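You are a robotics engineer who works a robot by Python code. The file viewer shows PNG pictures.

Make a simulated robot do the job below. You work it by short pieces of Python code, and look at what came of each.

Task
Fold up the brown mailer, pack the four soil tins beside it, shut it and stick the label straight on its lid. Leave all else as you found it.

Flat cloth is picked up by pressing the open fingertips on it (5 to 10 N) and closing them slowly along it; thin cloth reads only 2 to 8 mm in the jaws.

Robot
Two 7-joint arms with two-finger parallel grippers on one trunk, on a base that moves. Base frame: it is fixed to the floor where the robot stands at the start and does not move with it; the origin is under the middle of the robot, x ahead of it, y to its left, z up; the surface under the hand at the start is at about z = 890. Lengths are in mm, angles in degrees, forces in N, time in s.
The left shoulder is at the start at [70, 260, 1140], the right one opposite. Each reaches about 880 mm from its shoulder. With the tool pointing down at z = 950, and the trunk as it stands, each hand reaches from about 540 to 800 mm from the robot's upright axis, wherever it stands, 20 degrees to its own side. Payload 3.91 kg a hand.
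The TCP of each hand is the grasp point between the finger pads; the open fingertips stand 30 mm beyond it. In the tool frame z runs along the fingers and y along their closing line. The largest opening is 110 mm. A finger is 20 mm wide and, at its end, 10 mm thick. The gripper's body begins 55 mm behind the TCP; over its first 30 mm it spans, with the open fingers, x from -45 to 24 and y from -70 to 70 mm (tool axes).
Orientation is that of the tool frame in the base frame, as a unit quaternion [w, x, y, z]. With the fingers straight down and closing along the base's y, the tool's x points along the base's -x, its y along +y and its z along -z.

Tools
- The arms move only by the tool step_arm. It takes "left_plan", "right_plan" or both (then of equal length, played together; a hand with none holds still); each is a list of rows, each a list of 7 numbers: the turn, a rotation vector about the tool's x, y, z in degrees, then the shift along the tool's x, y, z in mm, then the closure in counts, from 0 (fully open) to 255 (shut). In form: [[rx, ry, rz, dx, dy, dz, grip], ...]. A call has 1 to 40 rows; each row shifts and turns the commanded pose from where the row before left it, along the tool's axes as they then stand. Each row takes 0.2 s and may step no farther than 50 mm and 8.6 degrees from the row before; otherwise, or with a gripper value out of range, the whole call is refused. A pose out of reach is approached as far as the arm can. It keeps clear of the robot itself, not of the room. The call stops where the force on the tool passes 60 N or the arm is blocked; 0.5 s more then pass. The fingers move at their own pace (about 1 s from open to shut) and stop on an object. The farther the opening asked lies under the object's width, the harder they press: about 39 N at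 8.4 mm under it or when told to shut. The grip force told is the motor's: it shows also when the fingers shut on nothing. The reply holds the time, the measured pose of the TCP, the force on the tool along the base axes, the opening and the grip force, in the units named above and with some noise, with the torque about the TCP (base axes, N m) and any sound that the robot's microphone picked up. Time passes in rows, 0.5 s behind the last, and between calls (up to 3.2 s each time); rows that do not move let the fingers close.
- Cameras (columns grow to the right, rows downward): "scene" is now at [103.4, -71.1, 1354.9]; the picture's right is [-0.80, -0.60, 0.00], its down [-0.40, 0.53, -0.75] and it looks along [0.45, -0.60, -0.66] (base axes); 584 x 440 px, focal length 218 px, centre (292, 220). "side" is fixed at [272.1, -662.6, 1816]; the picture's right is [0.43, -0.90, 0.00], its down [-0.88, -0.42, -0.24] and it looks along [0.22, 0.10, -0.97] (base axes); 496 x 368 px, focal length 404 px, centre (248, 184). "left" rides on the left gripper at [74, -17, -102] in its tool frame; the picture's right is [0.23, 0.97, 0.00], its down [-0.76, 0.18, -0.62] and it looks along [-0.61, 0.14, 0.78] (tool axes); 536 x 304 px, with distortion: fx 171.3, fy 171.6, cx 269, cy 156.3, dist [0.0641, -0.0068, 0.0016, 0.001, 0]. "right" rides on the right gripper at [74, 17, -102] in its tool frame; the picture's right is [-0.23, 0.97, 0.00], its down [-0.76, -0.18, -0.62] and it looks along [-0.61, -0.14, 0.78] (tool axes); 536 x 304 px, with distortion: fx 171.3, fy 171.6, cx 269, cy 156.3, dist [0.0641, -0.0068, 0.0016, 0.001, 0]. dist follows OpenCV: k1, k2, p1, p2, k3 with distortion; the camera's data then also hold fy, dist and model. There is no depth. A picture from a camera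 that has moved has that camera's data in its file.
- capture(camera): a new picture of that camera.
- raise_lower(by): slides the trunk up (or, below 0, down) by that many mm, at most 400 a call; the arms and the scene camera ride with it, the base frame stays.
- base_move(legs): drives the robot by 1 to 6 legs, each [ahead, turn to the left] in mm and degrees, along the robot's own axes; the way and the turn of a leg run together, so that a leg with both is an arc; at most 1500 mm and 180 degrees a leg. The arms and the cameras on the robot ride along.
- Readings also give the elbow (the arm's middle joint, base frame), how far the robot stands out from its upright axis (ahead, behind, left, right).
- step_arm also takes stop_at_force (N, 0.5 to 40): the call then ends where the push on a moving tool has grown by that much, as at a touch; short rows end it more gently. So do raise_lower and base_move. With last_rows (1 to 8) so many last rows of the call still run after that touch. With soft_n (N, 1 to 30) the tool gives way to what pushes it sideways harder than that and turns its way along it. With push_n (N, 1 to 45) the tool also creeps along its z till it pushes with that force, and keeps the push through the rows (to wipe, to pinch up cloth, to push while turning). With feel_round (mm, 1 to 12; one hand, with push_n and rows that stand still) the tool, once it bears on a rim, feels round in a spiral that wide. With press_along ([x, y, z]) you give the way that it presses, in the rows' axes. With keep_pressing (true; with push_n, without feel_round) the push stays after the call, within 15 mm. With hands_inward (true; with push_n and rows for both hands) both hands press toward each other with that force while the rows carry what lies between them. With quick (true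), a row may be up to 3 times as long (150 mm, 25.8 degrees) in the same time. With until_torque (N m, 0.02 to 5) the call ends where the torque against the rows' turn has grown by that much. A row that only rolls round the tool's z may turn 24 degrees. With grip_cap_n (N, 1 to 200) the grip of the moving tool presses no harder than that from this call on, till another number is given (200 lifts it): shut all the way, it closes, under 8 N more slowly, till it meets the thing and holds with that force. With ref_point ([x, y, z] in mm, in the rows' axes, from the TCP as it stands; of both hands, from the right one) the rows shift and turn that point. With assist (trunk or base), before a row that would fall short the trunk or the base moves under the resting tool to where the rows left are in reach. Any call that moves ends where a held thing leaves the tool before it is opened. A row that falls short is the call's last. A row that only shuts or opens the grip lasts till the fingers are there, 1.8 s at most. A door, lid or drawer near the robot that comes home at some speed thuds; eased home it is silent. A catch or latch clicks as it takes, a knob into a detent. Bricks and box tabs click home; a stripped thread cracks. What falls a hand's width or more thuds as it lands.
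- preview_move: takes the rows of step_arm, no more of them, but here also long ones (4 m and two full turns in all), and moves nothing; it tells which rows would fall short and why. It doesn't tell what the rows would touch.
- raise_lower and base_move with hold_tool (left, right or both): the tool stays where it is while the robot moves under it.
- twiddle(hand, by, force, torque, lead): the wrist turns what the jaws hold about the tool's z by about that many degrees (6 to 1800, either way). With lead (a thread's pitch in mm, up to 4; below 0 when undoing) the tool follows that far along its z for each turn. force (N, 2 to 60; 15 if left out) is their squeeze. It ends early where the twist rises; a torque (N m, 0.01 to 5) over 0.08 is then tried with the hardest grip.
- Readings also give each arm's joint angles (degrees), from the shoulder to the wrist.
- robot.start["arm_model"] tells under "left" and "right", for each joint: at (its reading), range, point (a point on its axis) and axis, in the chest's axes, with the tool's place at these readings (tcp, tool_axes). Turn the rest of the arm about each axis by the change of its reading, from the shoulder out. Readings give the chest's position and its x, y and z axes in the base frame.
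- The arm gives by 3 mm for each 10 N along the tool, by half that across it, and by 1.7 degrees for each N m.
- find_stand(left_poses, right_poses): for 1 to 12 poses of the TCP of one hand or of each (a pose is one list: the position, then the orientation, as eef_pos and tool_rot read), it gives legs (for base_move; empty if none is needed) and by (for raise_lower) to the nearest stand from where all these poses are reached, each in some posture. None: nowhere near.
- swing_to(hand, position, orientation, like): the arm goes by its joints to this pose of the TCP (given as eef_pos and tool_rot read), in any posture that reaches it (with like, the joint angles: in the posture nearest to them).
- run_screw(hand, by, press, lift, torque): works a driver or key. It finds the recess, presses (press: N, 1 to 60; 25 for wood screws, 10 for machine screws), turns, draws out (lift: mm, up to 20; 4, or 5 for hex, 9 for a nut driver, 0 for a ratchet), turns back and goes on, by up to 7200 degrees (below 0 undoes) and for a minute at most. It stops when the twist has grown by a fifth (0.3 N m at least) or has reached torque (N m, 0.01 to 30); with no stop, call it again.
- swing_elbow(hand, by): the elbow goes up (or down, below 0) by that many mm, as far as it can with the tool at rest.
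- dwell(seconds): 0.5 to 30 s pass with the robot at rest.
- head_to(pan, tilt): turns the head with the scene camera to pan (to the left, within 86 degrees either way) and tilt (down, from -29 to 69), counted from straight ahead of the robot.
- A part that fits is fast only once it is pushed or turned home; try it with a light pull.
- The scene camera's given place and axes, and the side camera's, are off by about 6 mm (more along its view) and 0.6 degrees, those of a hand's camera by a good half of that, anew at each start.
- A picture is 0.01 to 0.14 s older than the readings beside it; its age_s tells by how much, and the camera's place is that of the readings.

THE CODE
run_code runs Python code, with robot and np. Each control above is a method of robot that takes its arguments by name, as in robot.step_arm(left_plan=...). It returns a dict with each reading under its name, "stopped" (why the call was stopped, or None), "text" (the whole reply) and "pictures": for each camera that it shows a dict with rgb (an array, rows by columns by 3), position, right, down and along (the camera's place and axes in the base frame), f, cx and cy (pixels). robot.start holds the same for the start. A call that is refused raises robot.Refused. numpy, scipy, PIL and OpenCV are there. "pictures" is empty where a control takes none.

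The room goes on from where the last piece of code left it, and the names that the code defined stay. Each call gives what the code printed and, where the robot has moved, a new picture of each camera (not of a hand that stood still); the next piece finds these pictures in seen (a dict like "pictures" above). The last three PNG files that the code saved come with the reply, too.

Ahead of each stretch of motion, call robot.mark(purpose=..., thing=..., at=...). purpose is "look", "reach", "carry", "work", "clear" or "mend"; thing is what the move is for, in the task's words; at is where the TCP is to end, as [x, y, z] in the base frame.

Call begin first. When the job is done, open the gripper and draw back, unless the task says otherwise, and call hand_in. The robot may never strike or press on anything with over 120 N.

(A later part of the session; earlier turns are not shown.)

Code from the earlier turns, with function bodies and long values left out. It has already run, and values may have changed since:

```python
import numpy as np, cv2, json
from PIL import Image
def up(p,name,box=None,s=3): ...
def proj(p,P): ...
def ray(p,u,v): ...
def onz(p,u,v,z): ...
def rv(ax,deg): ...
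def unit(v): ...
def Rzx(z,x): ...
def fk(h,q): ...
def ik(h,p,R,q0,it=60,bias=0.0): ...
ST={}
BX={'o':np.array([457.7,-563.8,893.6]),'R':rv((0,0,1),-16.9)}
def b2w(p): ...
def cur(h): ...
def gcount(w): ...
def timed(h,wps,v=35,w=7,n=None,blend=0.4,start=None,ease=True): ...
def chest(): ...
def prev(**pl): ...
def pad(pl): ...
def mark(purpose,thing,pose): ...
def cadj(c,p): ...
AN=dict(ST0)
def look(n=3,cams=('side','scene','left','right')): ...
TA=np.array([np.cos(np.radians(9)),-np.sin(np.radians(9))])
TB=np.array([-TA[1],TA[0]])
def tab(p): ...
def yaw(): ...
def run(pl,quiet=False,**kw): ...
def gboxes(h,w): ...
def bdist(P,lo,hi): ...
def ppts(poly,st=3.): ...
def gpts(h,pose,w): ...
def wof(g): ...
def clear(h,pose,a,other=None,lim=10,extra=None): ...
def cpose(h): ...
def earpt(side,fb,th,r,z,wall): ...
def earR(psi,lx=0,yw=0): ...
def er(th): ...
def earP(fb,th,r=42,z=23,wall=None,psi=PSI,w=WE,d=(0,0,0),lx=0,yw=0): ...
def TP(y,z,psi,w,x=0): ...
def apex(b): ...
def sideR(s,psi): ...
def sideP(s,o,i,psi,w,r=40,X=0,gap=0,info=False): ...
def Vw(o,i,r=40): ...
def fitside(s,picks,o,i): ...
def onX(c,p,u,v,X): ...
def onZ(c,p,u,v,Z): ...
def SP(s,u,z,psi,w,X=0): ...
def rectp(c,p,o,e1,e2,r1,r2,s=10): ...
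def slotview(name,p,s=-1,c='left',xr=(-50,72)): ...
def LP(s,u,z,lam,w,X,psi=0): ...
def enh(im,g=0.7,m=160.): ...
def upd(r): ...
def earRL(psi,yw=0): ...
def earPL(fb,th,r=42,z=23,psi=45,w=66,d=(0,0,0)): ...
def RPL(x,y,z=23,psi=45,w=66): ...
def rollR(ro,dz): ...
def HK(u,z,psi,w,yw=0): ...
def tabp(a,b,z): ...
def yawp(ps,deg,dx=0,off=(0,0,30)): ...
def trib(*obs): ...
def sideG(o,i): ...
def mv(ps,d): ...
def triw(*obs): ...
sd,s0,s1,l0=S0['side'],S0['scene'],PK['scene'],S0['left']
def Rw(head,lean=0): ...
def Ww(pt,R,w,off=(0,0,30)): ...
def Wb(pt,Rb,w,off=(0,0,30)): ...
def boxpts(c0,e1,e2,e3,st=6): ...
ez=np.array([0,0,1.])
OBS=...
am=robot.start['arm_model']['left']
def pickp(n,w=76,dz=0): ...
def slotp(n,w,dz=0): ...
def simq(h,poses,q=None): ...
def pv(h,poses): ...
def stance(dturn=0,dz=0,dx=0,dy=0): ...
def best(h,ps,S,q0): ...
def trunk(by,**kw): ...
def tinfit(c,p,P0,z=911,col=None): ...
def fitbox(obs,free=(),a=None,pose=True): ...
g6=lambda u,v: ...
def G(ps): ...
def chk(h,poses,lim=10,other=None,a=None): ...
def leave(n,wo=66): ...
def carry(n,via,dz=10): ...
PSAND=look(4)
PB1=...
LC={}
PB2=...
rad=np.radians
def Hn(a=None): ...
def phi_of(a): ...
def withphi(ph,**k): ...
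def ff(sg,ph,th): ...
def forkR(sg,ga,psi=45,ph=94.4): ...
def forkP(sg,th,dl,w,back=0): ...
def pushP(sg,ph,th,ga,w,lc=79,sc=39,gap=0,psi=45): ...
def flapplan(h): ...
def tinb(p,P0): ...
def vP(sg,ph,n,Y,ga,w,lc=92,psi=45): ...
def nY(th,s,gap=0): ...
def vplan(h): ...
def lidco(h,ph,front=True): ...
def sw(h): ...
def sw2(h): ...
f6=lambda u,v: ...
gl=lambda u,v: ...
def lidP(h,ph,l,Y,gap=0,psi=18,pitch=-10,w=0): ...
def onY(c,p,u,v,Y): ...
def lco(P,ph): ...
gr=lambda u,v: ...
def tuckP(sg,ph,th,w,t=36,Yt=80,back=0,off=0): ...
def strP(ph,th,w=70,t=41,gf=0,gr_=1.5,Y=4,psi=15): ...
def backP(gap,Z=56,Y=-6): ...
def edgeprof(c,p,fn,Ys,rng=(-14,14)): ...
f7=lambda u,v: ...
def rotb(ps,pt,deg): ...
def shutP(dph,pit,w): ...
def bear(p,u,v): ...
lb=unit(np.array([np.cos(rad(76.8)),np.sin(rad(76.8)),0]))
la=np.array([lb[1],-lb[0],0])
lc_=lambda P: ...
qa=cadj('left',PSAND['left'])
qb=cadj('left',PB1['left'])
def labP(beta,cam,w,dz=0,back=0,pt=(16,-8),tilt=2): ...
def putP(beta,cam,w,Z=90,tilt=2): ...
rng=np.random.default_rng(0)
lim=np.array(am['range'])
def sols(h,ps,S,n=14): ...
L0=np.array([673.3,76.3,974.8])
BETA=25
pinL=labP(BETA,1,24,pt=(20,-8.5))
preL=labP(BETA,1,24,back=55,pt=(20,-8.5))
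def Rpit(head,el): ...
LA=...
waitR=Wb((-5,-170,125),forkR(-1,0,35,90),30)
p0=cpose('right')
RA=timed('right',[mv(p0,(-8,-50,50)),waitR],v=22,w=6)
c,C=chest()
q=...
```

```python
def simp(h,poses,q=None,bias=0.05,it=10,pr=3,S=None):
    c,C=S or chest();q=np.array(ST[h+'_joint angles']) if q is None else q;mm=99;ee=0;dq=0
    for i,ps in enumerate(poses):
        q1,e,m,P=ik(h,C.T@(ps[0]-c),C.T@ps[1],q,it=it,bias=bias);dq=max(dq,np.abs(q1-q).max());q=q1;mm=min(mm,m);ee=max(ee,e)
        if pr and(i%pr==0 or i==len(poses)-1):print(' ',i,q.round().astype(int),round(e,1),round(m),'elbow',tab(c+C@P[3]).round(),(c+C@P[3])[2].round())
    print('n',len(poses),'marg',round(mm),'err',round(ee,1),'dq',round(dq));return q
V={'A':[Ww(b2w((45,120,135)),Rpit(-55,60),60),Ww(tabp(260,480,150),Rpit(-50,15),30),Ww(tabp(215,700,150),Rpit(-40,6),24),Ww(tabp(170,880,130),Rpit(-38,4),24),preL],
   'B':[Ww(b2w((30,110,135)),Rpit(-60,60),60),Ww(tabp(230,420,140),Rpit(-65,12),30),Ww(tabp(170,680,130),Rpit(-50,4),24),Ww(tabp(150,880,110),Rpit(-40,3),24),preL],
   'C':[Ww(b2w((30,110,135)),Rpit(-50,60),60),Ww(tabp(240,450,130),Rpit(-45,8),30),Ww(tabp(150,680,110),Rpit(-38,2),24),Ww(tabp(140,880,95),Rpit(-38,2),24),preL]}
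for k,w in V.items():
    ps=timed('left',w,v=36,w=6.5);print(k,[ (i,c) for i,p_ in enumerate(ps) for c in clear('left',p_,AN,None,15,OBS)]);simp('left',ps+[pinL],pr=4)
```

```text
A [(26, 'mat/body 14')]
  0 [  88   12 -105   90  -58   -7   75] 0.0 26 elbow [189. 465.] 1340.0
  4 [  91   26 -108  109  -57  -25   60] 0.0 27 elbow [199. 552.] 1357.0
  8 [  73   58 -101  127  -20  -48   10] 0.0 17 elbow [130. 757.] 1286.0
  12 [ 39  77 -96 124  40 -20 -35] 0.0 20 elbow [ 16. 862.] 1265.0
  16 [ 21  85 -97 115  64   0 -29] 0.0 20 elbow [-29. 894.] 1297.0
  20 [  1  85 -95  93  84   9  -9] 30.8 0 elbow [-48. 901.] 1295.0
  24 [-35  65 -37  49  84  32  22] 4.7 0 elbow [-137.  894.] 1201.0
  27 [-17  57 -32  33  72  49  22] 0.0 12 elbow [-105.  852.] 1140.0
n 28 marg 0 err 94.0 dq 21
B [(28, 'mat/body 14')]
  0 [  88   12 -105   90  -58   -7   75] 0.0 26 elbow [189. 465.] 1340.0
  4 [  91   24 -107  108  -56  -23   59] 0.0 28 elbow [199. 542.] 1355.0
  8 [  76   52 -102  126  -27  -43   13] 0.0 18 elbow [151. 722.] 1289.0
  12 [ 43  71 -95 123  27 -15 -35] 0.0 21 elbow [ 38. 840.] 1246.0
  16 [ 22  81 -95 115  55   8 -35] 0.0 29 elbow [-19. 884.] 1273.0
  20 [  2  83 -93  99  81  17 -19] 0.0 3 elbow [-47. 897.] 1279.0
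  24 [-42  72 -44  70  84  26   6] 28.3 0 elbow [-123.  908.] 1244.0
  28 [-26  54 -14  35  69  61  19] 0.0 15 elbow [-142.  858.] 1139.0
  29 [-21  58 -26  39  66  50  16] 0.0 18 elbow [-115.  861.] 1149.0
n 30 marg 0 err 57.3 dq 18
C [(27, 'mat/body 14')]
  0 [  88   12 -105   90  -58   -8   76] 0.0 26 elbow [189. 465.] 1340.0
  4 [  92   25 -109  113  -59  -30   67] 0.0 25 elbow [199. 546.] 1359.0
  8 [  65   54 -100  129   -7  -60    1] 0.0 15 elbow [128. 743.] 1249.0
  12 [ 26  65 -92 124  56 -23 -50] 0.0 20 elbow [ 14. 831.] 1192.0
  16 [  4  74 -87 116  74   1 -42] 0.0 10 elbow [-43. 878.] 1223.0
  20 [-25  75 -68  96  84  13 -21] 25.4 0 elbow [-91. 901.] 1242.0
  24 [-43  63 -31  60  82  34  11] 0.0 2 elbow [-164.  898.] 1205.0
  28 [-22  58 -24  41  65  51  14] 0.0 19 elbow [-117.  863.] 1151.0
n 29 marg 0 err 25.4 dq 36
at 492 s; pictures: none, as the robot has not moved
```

```python
c,C=chest()
def fkw(h,q): p,R,P,_=fk(h,q);return c+C@p,C@R,c+C@P[3],c+C@P[4]
lift=Ww(b2w((35,60,140)),Rpit(-50,72),40)
q1=simp('left',timed('left',[lift],v=30),pr=0);print(q1.round())
hovL=labP(BETA,1,24,dz=45,back=90,pt=(20,-8.5),tilt=4)
def swivel(ps,q0):
    out=[]
    for j3 in range(-60,61,15):
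        q=np.array(q0,float)
        for it in range(40):
            q[2]+=0.3*(j3-q[2]);q,e,m,P=ik('left',C.T@(ps[0]-c),C.T@ps[1],q,it=4)
        if e<1:out.append(q.copy());print('  ',j3,q.round(),round(m),tab(c+C@P[3]).round(),(c+C@P[3])[2].round())
    return out
print('hover');Hs=swivel(hovL,[-34,49,27,59,-12,58,-45]);print('pinch');_=swivel(pinL,[-34,49,27,59,-12,58,-45])
for qt in(Hs[len(Hs)//2],):
    print('to',qt.round())
    for f in np.linspace(0,1,11):
        p,R,el,wr=fkw('left',q1+(qt-q1)*f);tp=p+30*R[:,2]
        print(round(f,1),'tip',tab(tp).round(),tp[2].round(),'z',R[:,2].round(2),'el',tab(el).round(),el[2].round(),clear('left',(p,R,gcount(30)),AN,None,30,OBS))
```

```text
n 6 marg 19 err 0.0 dq 4
[  96.   15. -109.  103.  -65.  -14.   66.]
hover
   -15 [-46.  62. -12.  48.  77.  47.  22.] 7 [-168.  900.] 1209.0
   0 [-53.  59.   5.  57.  60.  53.   9.] 13 [-193.  903.] 1218.0
   15 [-57.  54.  20.  64.  36.  58.  -8.] 9 [-221.  901.] 1219.0
   30 [-56.  50.  34.  68.  10.  60. -26.] 10 [-240.  895.] 1209.0
   45 [-52.  47.  44.  67. -17.  60. -44.] 14 [-244.  886.] 1192.0
   60 [-46.  45.  53.  63. -41.  57. -61.] 20 [-233.  878.] 1174.0
pinch
   -60 [-11.  55. -36.  25.  78.  51.  30.] 6 [-94. 837.] 1125.0
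   -45 [-12.  55. -36.  26.  78.  50.  28.] 6 [-96. 840.] 1128.0
   -30 [-20.  58. -27.  39.  67.  50.  16.] 17 [-114.  860.] 1149.0
   -15 [-28.  57. -12.  48.  52.  53.   2.] 32 [-134.  871.] 1160.0
   0 [-33.  55.   3.  55.  32.  56. -13.] 33 [-155.  875.] 1163.0
   15 [-35.  52.  17.  59.   8.  57. -31.] 31 [-170.  872.] 1157.0
   30 [-32.  49.  29.  58. -18.  57. -49.] 34 [-172.  865.] 1145.0
   45 [-27.  48.  38.  53. -41.  55. -67.] 39 [-158.  856.] 1134.0
   60 [-21.  48.  43.  44. -59.  52. -83.] 25 [-134.  851.] 1131.0
to [-56.  50.  34.  68.  10.  60. -26.]
0.0 tip [206. 208.] 1032.0 z [ 0.2  -0.24 -0.95] el [192. 482.] 1389.0 []
0.1 tip [126. 147.] 1004.0 z [-0.18 -0.41 -0.89] el [192. 505.] 1299.0 []
0.2 tip [ 92. 108.] 1010.0 z [-0.43 -0.6  -0.68] el [171. 537.] 1215.0 []
0.3 tip [109. 102.] 1019.0 z [-0.47 -0.79 -0.4 ] el [131. 578.] 1143.0 ['b/cam 25', 'lid/cam 13', 'eBL/cam 28', 'oL/cam 23', 'iL/cam 21', 'dL/cam 21']
0.4 tip [162. 140.] 1008.0 z [-0.32 -0.93 -0.17] el [ 77. 625.] 1089.0 ['b/body2 19', 'lid/cam 1', 'eFL/cam 4', 'eBL/cam -4', 'oL/cam -7', 'iL/cam -2', 'dL/cam 1']
0.5 tip [220. 228.] 973.0 z [-0.06 -1.   -0.04] el [ 13. 676.] 1057.0 ['f/f+ 11', 'b/body 29', 'lid/f- 2', 'tuck/f+ 12', 'eFL/f+ 8', 'eBL/k- 17', 'oL/f- -2', 'iL/f- -2', 'dL/f- 2', 'bench -14']
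0.6 tip [259. 360.] 928.0 z [ 0.23 -0.97  0.  ] el [-54. 729.] 1048.0 ['mat/wrist -24', 'bench -66']
0.7 tip [265. 520.] 897.0 z [ 0.48 -0.88 -0.01] el [-119.  779.] 1062.0 ['mat/wrist -46', 'bench -96']
0.8 tip [242. 684.] 900.0 z [ 0.65 -0.76 -0.04] el [-174.  826.] 1097.0 ['block/body -11', 'label/body 27', 'mat/wrist -40', 'bench -82']
0.9 tip [203. 828.] 946.0 z [ 0.75 -0.66 -0.06] el [-216.  864.] 1148.0 ['block/f+ -4', 'label/f+ 12', 'bar/f+ 22', 'mat/cam -13', 'bench -14']
1.0 tip [167. 936.] 1026.0 z [ 0.78 -0.62 -0.07] el [-240.  895.] 1209.0 []
at 492 s; pictures: none, as the robot has not moved
```

```python
w=[Ww(b2w((30,110,138)),Rpit(-50,60),60),Ww(tabp(240,450,130),Rpit(-45,8),30),Ww(tabp(150,680,110),Rpit(-38,3),24),Ww(tabp(140,880,97),Rpit(-38,2),24),labP(BETA,1,24,back=50,dz=2,pt=(20,-8.5))]
LA=timed('left',w,v=32,w=6.0)
RA=[cpose('right')]*2+timed('right',[mv(cpose('right'),(-8,-50,50)),waitR],v=22,w=6)
print(len(LA));chk('left',LA,14)
t=prev(**pad({'left':LA,'right':RA}))['text']
if 'every row' in t:
    mark('reach','label',pinL);r=run({'left':LA,'right':RA});PK=look(4)
    up(PK['left'],'a.png',(130,20,430,240),4)
    print(tab(ST['left_elbow']),ST['left_elbow'])
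```

```text
31
every row is in reach
t=498.3 stop=None []
  left tip [-201.4  728.3   84.5] F [ 1.2 -0.3  0.1] T [0.02 0.   0.  ] w 24.0 g 0.1 q [-31  55 -10  42  61  59  11] elb [-523.  569.  261.]  err [ 1.1  0.7 -1.9] 0.6deg
  right tip [  -6.4 -170.3  126. ] F [ 0.6  0.1 -0.3] T [-0.01  0.03  0.  ] w 29.8 g 0.0 q [ 77  42 -87  99 -58  10  54] elb [-171. -505.  398.]  err [-1.3 -0.1  1.1] 0.5deg
[-153.55613317  871.71073411] [293.8, 105.8, 1152.6]
at 498 s; pictures: scene, right, left, side, a.png
```

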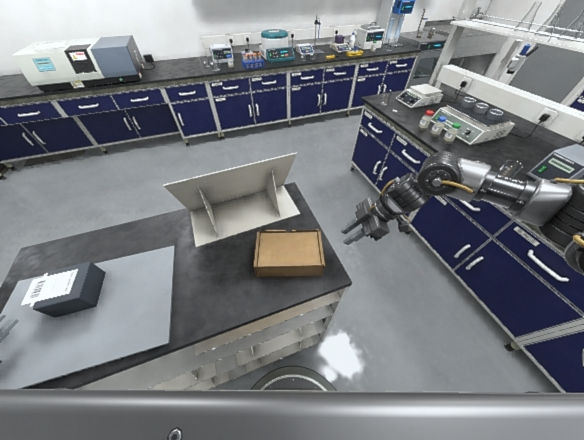

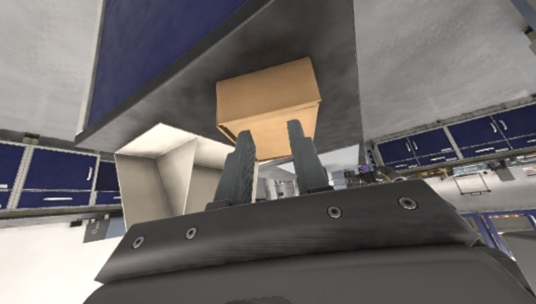

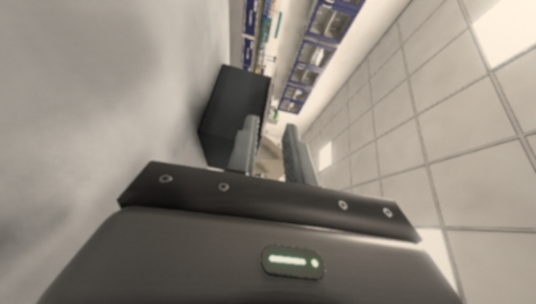

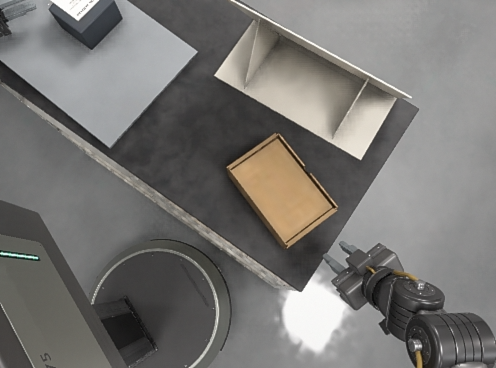

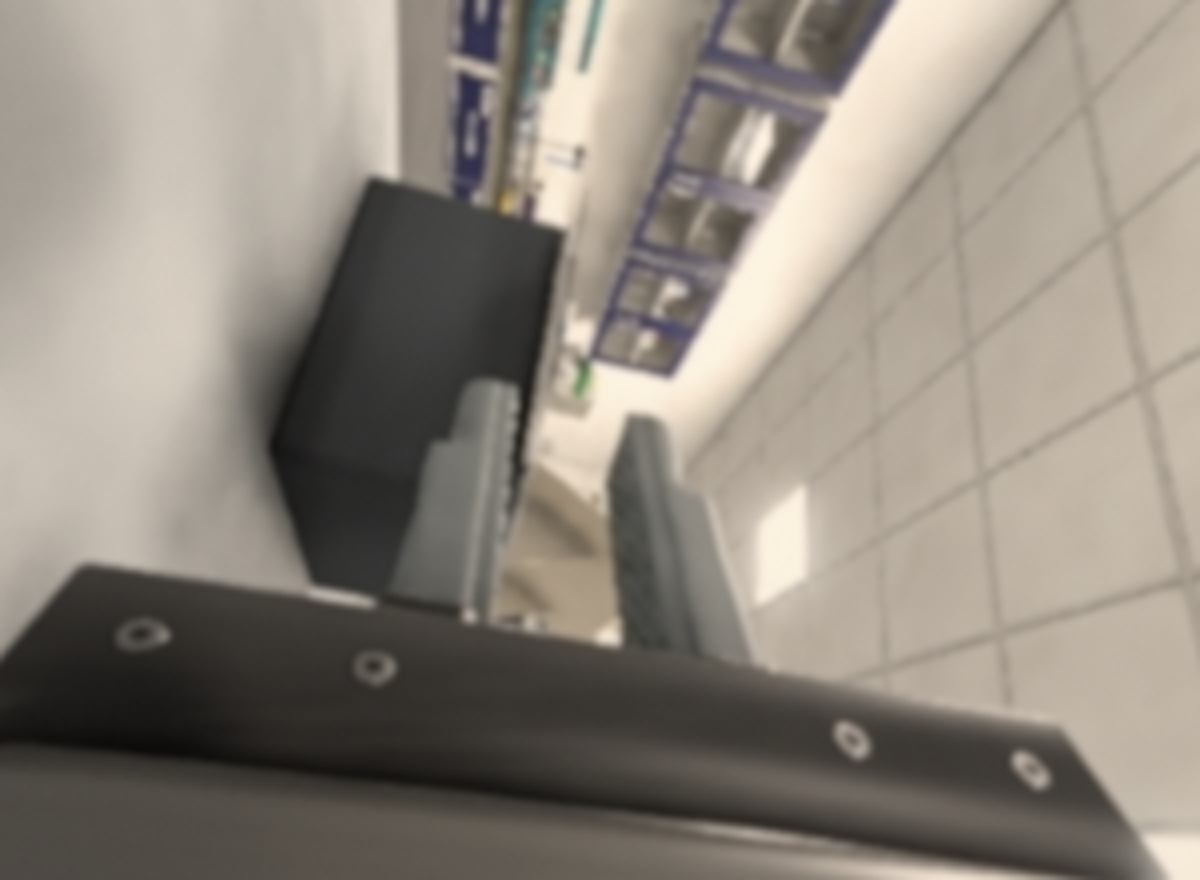

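```python
print(BX, yaw())
print(L0,la,lb)
print(PK.keys())
```

```text
{'o': array([ 486.00740623, -642.61014138,  892.08283323]), 'R': array([[ 0.88124273,  0.472664  ,  0.        ],
       [-0.472664  ,  0.88124273,  0.        ],
       [ 0.        ,  0.        ,  1.        ]])} -28.207361885211736
[673.3  76.3 974.8] [ 0.9735789  -0.22835087  0.        ] [0.22835087 0.9735789  0.        ]
dict_keys(['side', 'scene', 'left', 'right'])
at 498 s; pictures: none, as the robot has not moved
```

```python
PK=look(4)
def Lp(a,b,z=0): return L0+a*la+b*lb+np.array([0,0,z])
def ovw(c,p,polys,box=None,s=3,cols=None):
    box=box or (0,0,p['rgb'].shape[1],p['rgb'].shape[0])
    im=cv2.resize(p['rgb'][box[1]:box[3],box[0]:box[2]],None,fx=s,fy=s,interpolation=cv2.INTER_CUBIC).copy();q=cadj(c,p)
    for i,poly in enumerate(polys):
        poly=np.array(poly,float);col=(cols or [(255,0,0),(0,255,0),(0,0,255),(255,255,0)])[i%4]
        for A,B in zip(poly,np.roll(poly,-1,0)):
            n=max(2,int(np.linalg.norm(A-B)/3));uv=(proj(q,np.linspace(A,B,n))-box[:2])*s
            for u,v in uv:
                if np.isfinite(u) and abs(u)<1e4 and abs(v)<1e4:cv2.circle(im,(int(u),int(v)),1,col,-1)
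    return im
LAB=[Lp(0,0),Lp(77,0),Lp(77,-115.5),Lp(0,-115.5)]
Image.fromarray(ovw('left',PK['left'],[LAB],s=2)).save('a.png')
Image.fromarray(cv2.resize(PK['side']['rgb'],None,fx=2.3,fy=2.3,interpolation=cv2.INTER_CUBIC)).save('b.png')
Image.fromarray(ovw('scene',PK['scene'],[LAB],s=2)).save('c.png')
print(cur('left'),cur('right'))
for c in PK: print(c,proj(cadj(c,PK[c]),np.array(LAB)).round(1).tolist())
```

```text
(array([629.3, 113. , 977.7]), array([[ 0.61987104,  0.03524836,  0.78391163],
       [ 0.78463229, -0.01436519, -0.61979497],
       [-0.01058572,  0.99927533, -0.03656156]])) (array([ 391.9, -804.7, 1042.8]), array([[-0.38885123, -0.8824247 ,  0.2648044 ],
       [-0.72597228,  0.47044519,  0.50164288],
       [-0.56723802,  0.00282379, -0.82354906]]))
side [[45.0, -5.2], [67.5, -26.0], [101.4, -0.6], [78.9, 20.9]]
scene [[19.2, 304.4], [32.5, 278.5], [77.9, 268.4], [68.7, 292.7]]
left [[270.5, 116.0], [278.4, 67.6], [262.4, 123.3], [255.5, 160.4]]
right [[326.4, 184.1], [312.8, 186.6], [308.2, 185.1], [323.1, 182.3]]
at 498 s; pictures: a.png, b.png, c.png
```

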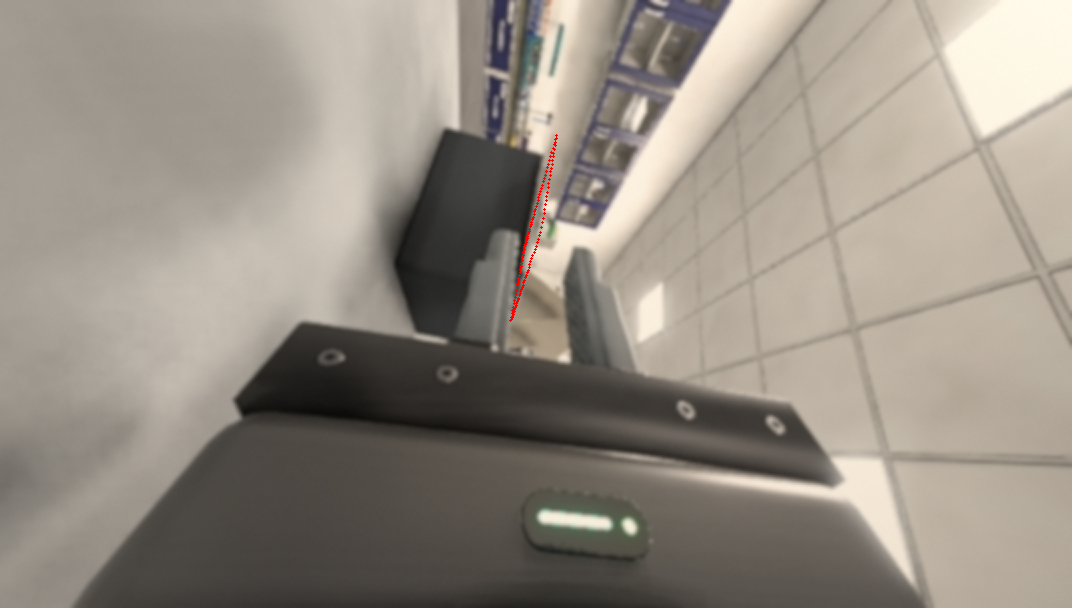

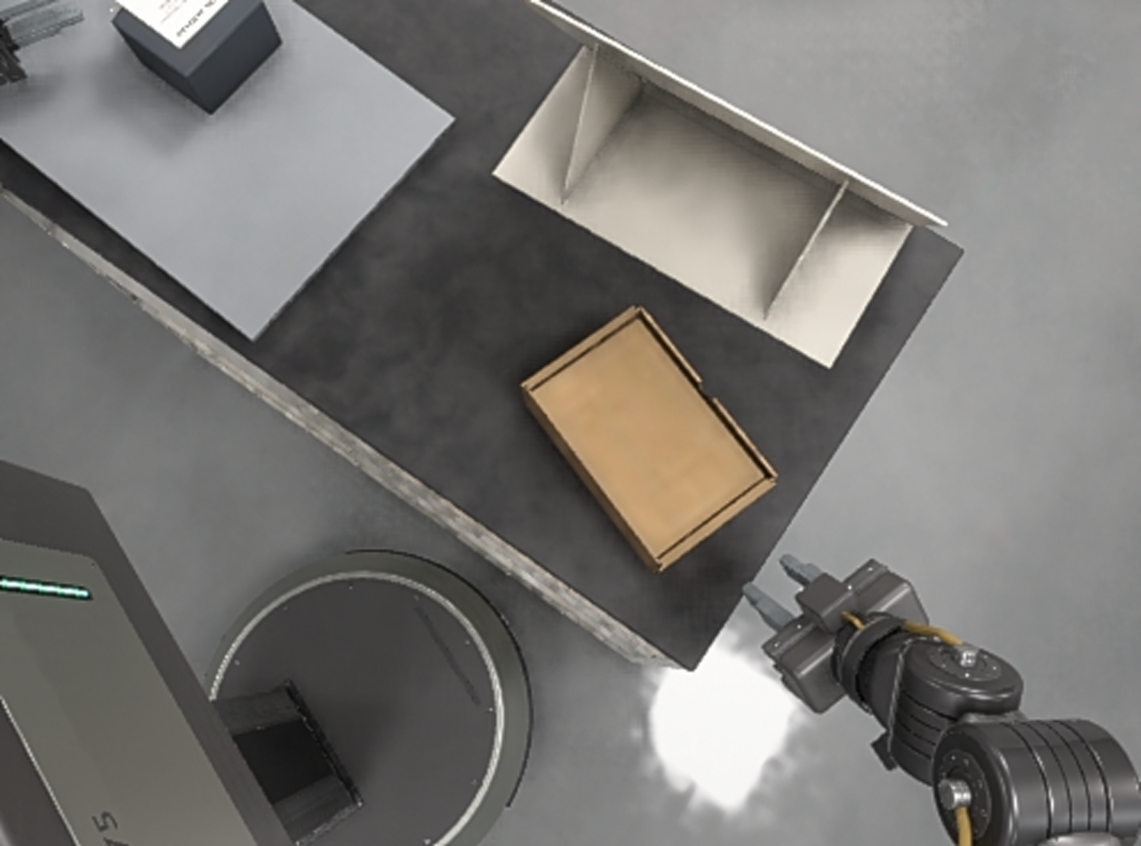

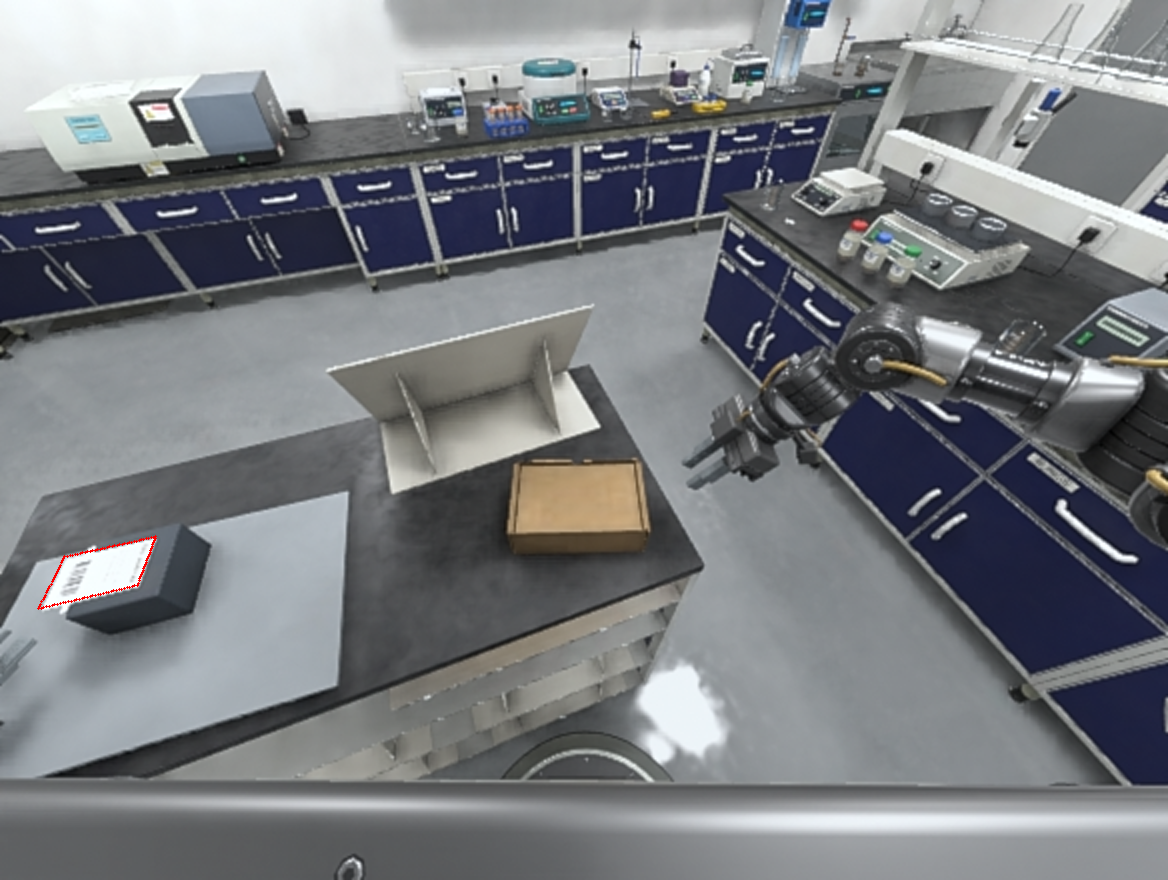

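```python
bx=(215,50,325,185)
a=cv2.resize(PK['left']['rgb'][bx[1]:bx[3],bx[0]:bx[2]],None,fx=5.4,fy=5.4,interpolation=cv2.INTER_CUBIC)
g=a.astype(float); g=np.clip(g+1.5*(g-cv2.GaussianBlur(g,(0,0),6)),0,255).astype(np.uint8)
b=ovw('left',PK['left'],[LAB],box=bx,s=5.4)
Image.fromarray(np.hstack([g,b])).save('a.png')
bx=(0,250,120,350)
Image.fromarray(ovw('scene',PK['scene'],[],box=bx,s=9)).save('b.png')
bx=(0,0,140,70)
Image.fromarray(ovw('side',PK['side'],[LAB],box=bx,s=8)).save('c.png')
```

```text
at 498 s; pictures: a.png, b.png, c.png
```

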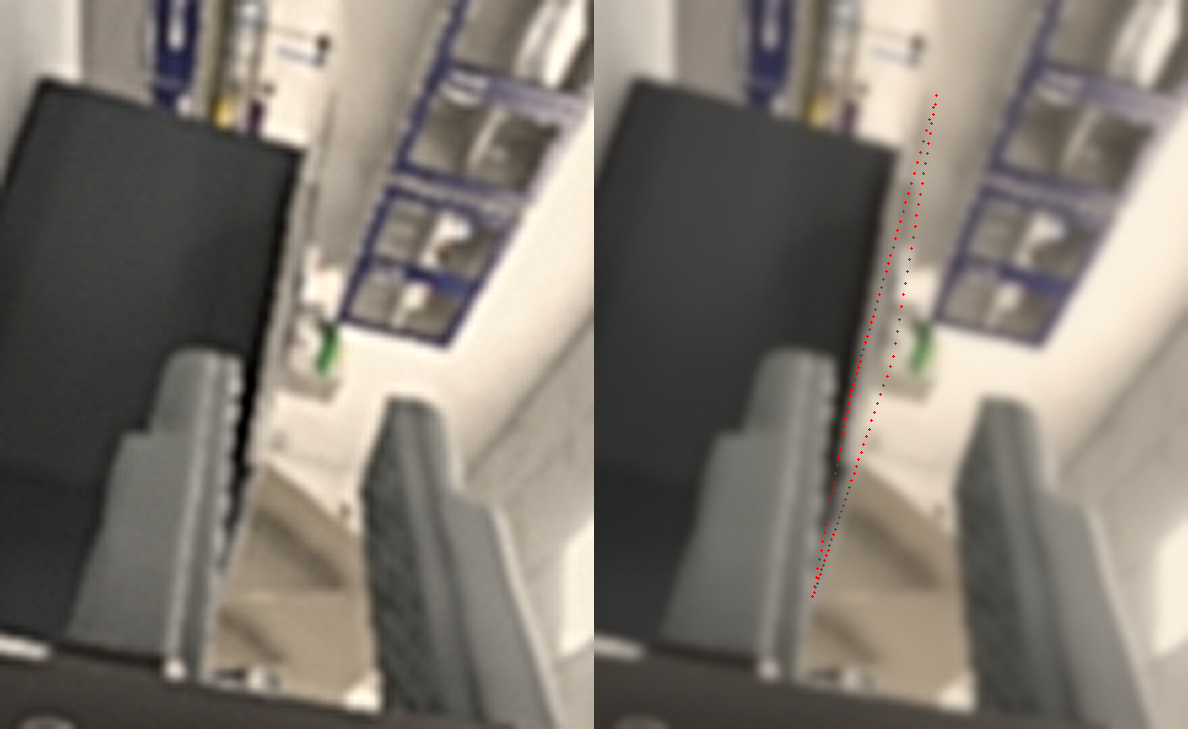

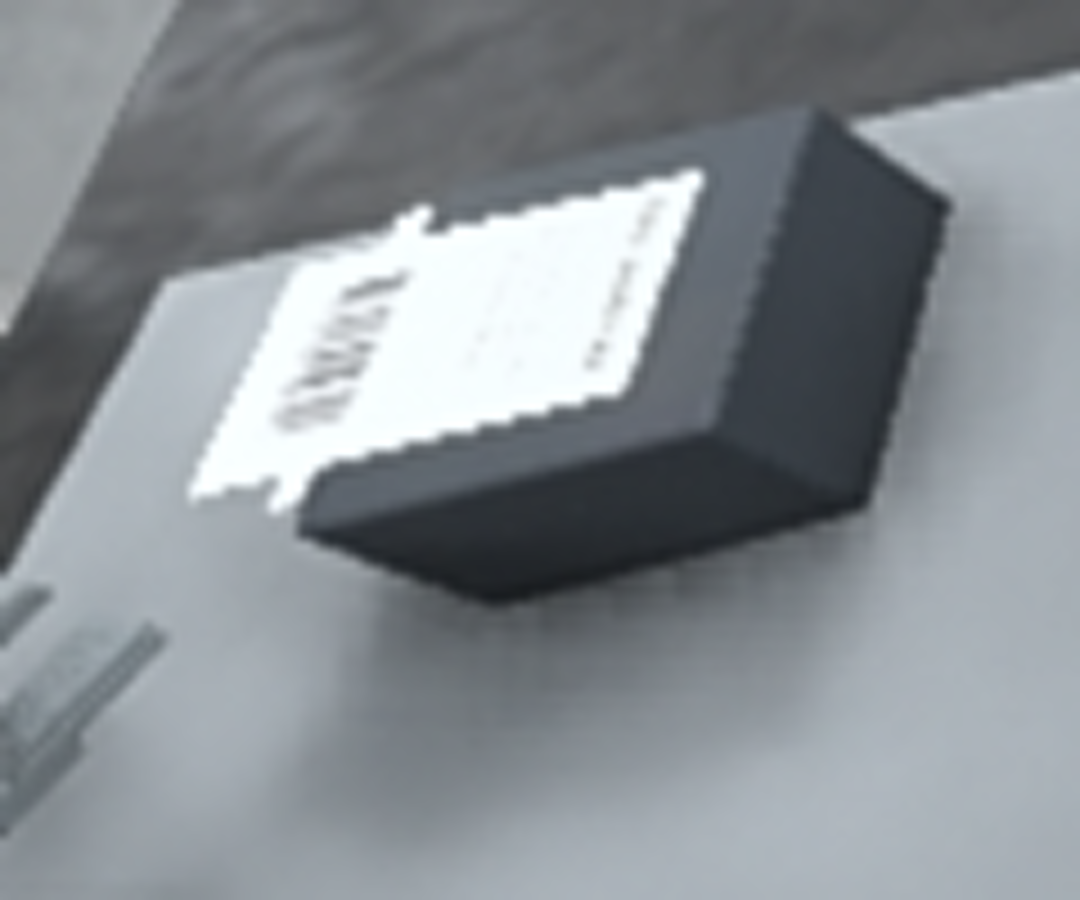

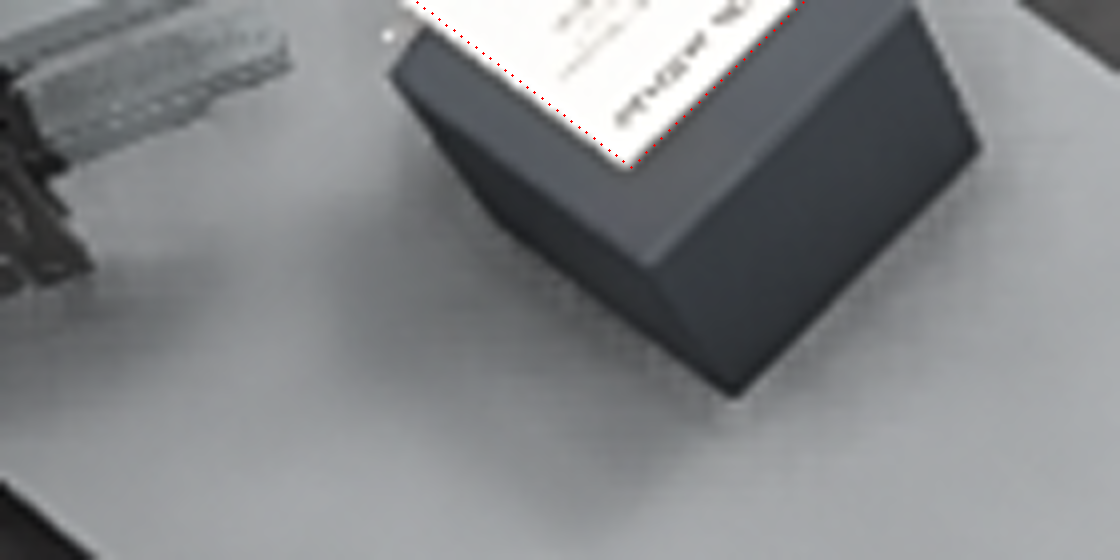

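```python
pinL=labP(25,1,22,dz=1,pt=(20,-8.5))
P=timed('left',[pinL],v=14)
chk('left',P,lim=6)
P=P+[pinL]+[(pinL[0],pinL[1],255)]*3
print(len(P))
mark('reach','label',pinL)
r=run({'left':P},grip_cap_n=30)
print(r['text'])
PL=look(3,('left','scene','side'))
a=ovw('left',PL['left'],[LAB],box=(170,0,370,200),s=3);b=ovw('scene',PL['scene'],[LAB],box=(0,240,120,360),s=5)
Image.fromarray(np.hstack([a,b])).save('a.png')
```

```text
10
t=501.4 stop=None []
  left tip [-152.9  717.8   84.6] F [2.4 0.7 4.6] T [-0.08 -0.16 -0.02] w 0.0 g 30.0 q [-26  58 -16  46  57  53   7] elb [-498.  574.  266.]  err [ 0.3 -1.2  0.8] 0.4deg
  right tip [  -6.6 -170.7  125.8] F [-0.4 -0.3  0. ] T [ 0.01 -0.03 -0.05] w 29.8 g 0.2 q [ 77  42 -87  99 -58  10  54] elb [-173. -502.  399.] 
t: 501.4
left_eef_pos: [667.0, 80.8, 977.6]
left_tool_rot: [0.627, 0.645, 0.313, 0.303]
left_ft_force: [2.4, -0.5, 4.6]
left_mean force: [0.68, 0.04, 1.89]
left_wrist_torque: [-0.15, -0.1, -0.02]
left_gripper_width: 0.0
left_gripper_force: 30.0
left_joint angles: [-25.7, 57.6, -16.5, 45.8, 56.8, 52.7, 6.9]
left_elbow: [318.6, 98.2, 1157.9]
right_eef_pos: [391.6, -805.0, 1042.6]
right_tool_rot: [0.254, -0.491, 0.819, 0.154]
right_ft_force: [-0.5, -0.1, 0.0]
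right_mean force: [-0.02, -0.22, -0.13]
right_wrist_torque: [0.0, -0.03, -0.05]
right_gripper_width: 29.8
right_gripper_force: 0.2
right_joint angles: [76.9, 42.5, -87.4, 99.4, -57.5, 10.3, 54.3]
right_elbow: [96.1, -1003.5, 1291.3]
left joints allow a turn about the tool's z of: [210.0, -280.0]
trunk travel left (down, up): [-869.0, 71.0]
robot x, y, heading: [26.7, -395.8, -30.0]
stands out: [578.0, 284.0, 850.0, 564.0]
chest position: [26.6, -397.9, 1358.7]
chest axes: [[0.8667, -0.4989, -0.0001], [0.4989, 0.8667, 0.0003], [-0.0001, -0.0003, 1.0]]
head pan, tilt: [0.0, 49.9]
stops so far: 1, the hardest at 116 N
at 501 s; pictures: scene, left, side, a.png
```

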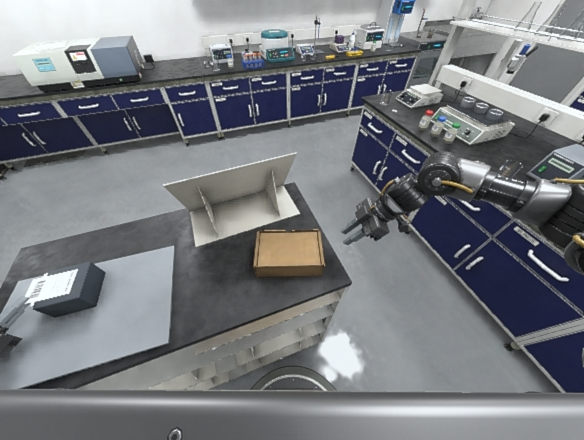

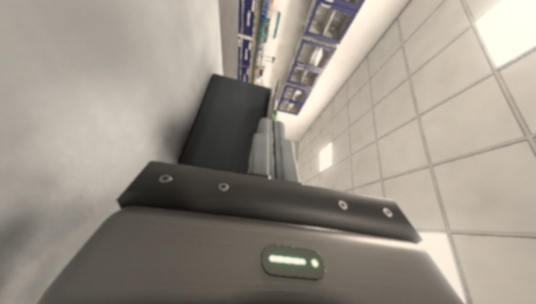

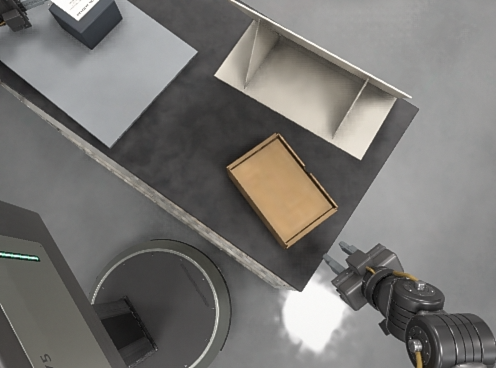

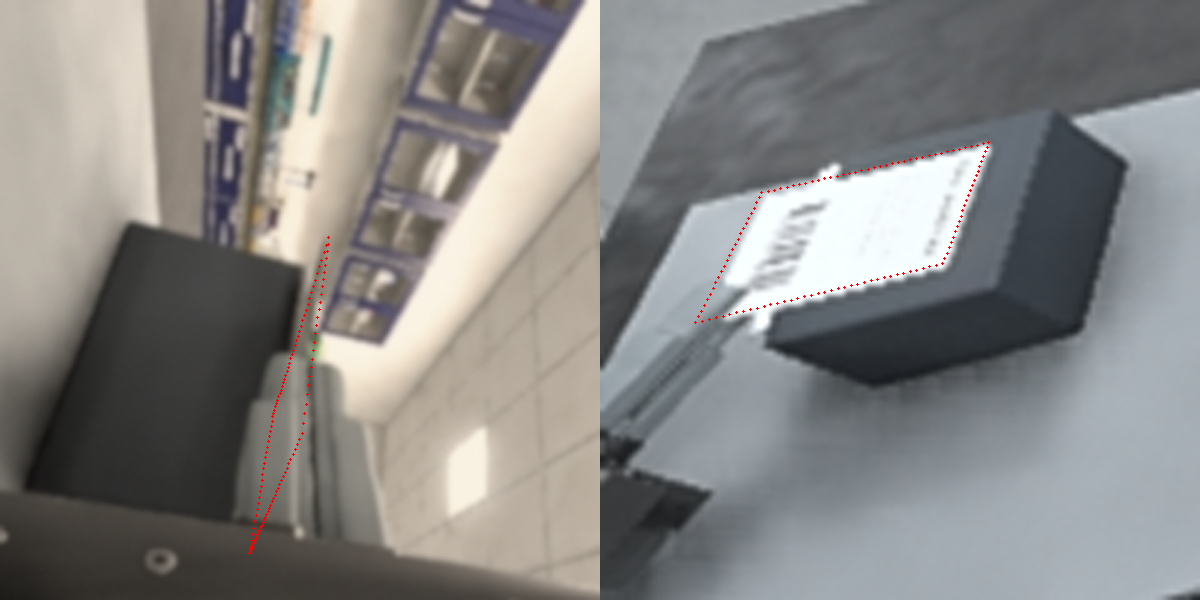

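```python
def peelP(s,th,roll=None,base=None):
    base=base or (pinL[0],pinL[1],255);roll=th if roll is None else roll
    l0=28-8.5  # from the peel front to the pinch
    pin0=Lp(12,-8.5,1)
    pin=Lp(12,-28-s,1)+(l0+s)*(np.cos(rad(th))*lb+np.sin(rad(th))*ez)
    R=rv(la,roll)
    return (pin+R@(base[0]-pin0),R@base[1],255)
print((rv(la,20)@lb).round(2))
W=[peelP(0,10),peelP(4,20),peelP(15,28,22),peelP(35,32,22)]
P=timed('left',W,v=5,w=4)
print(len(P));chk('left',P,lim=5)
W2=W+[peelP(70,32,22),peelP(100,32,22)]
prev(left=timed('left',W2,v=10,w=6))
```

```text
[0.21 0.91 0.34]
12
0 [-153.  719.   84.] ['label/f- -3']
1 [-153.  719.   85.] ['label/f- -4']
2 [-153.  719.   86.] ['label/f- -5']
3 [-153.  719.   88.] ['label/f- -5']
4 [-153.  718.   89.] ['label/f- -4']
5 [-153.  718.   91.] ['label/f- -2']
6 [-153.  717.   95.] ['label/f- 0']
7 [-152.  715.  100.] ['label/f- 4']
every row is in reach
at 501 s; pictures: scene, side
```

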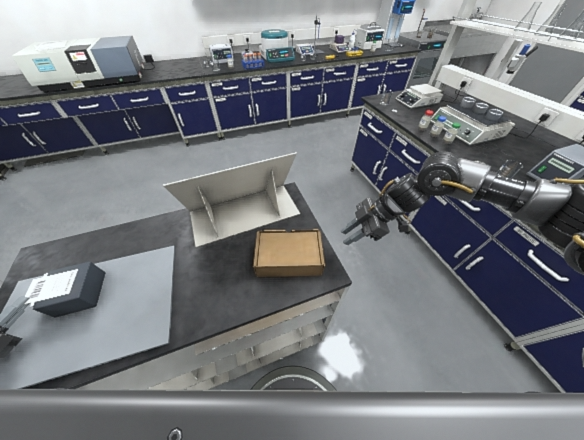

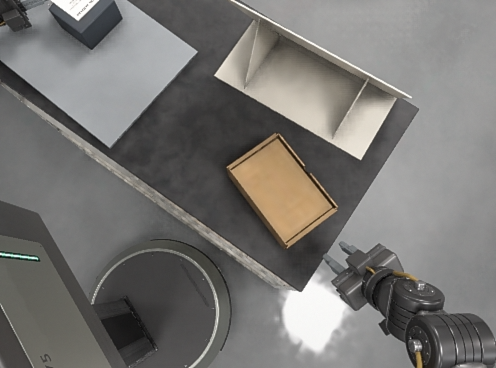

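```python
mark('work','label',P[-1])
r=run({'left':P},stop_at_force=12)
PL=look(3,('left','scene','side'))
a=ovw('left',PL['left'],[],box=(170,0,370,200),s=3);b=ovw('scene',PL['scene'],[LAB],box=(0,230,120,350),s=5)
Image.fromarray(np.hstack([a,b])).save('a.png')
Image.fromarray(ovw('side',PL['side'],[LAB],box=(0,0,140,70),s=8)).save('c.png')
```

```text
t=504.1 stop=None []
  left tip [-149.6  711.1  110.2] F [0.4 0.5 0. ] T [-0.01 -0.    0.  ] w 0.0 g 30.3 q [-44  76 -27  66  65  25 -12] elb [-484.  624.  369.]  err [ 1.6  0.1 -2.3] 0.2deg
  right tip [  -6.5 -170.4  126. ] F [ 0.   0.  -0.2] T [0.   0.   0.04] w 29.8 g 0.0 q [ 77  42 -87  99 -58  10  54] elb [-175. -508.  401.]
at 504 s; pictures: scene, left, side, a.png, c.png
```

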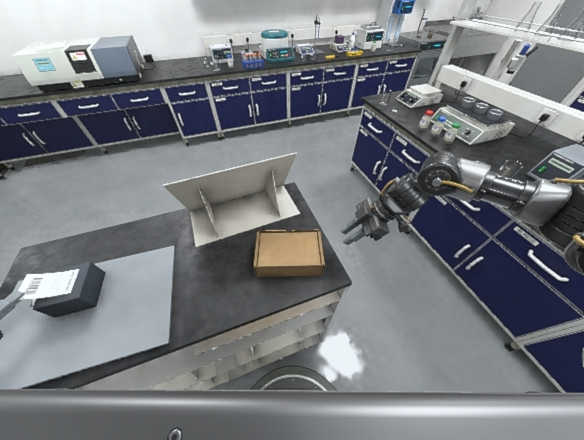

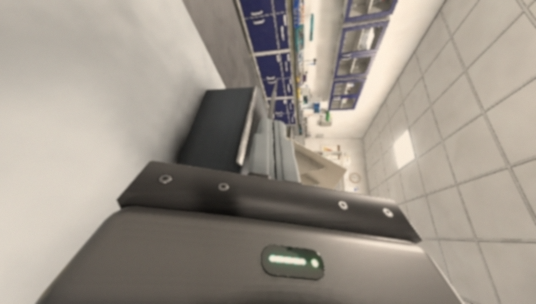

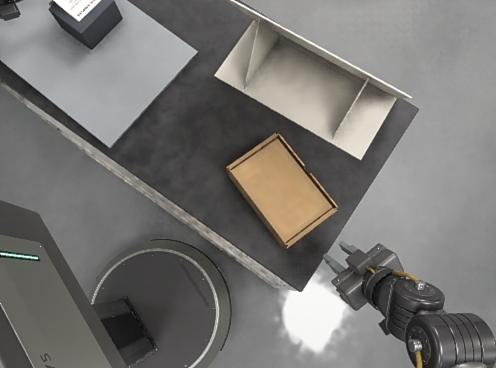

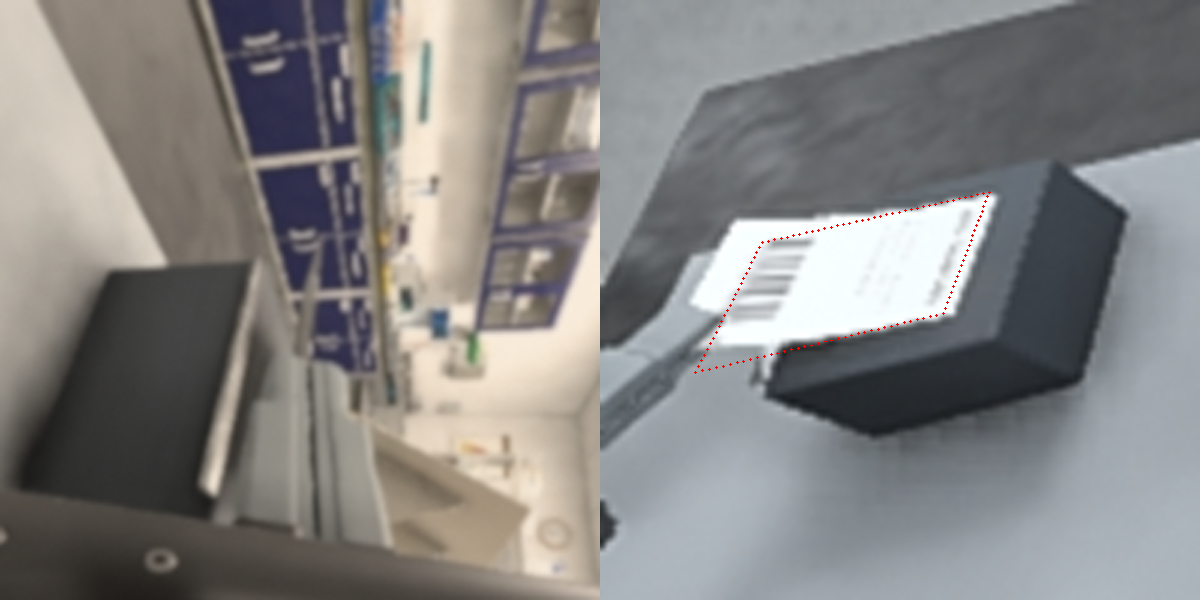

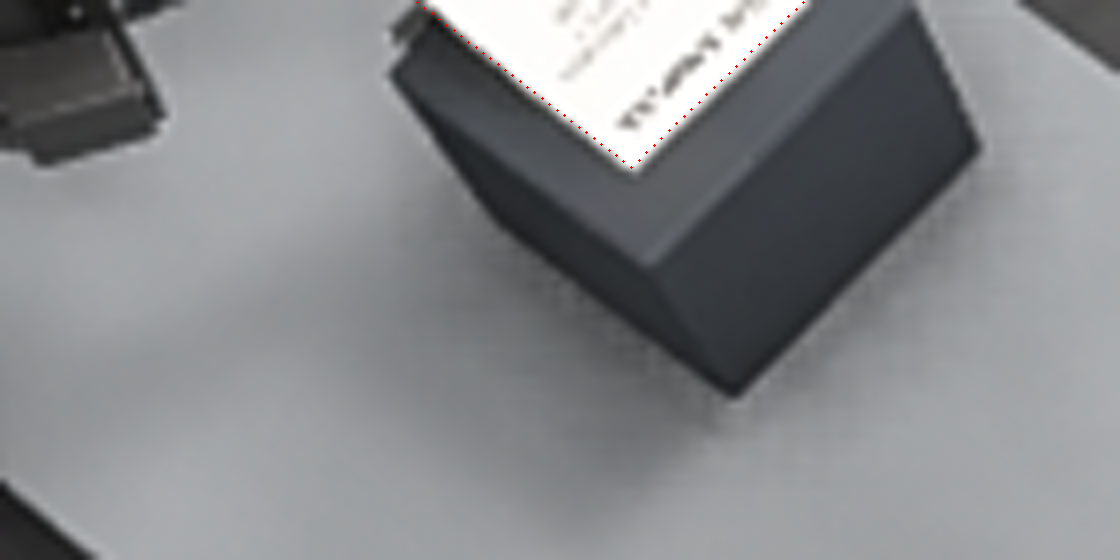

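```python
W=[peelP(70,32,18),peelP(105,35,5)]
P=timed('left',W,v=8,w=4)
print(len(P))
mark('carry','label',P[-1])
r=run({'left':P},stop_at_force=8)
PL=look(3,('left','scene','side'))
a=ovw('left',PL['left'],[],box=(170,0,370,200),s=3);b=ovw('scene',PL['scene'],[LAB],box=(0,220,120,340),s=5)
Image.fromarray(np.hstack([a,b])).save('a.png')
Image.fromarray(ovw('side',PL['side'],[LAB],box=(0,0,140,70),s=8)).save('c.png')
```

```text
8
t=506.7 stop=None []
  left tip [-147.4  696.8  153.4] F [0.1 0.  0.3] T [0.   0.01 0.02] w 0.0 g 30.4 q [-49  76 -22  69  72  26   6] elb [-490.  621.  379.]  err [ 0.  -0.5 -1.7] 0.2deg
  right tip [  -6.4 -170.3  125.9] F [-0.2  0.4 -0.3] T [ 0.01 -0.03 -0.01] w 29.8 g 0.0 q [ 77  42 -87  99 -58  10  54] elb [-174. -504.  399.]
at 507 s; pictures: scene, left, side, a.png, c.png
```

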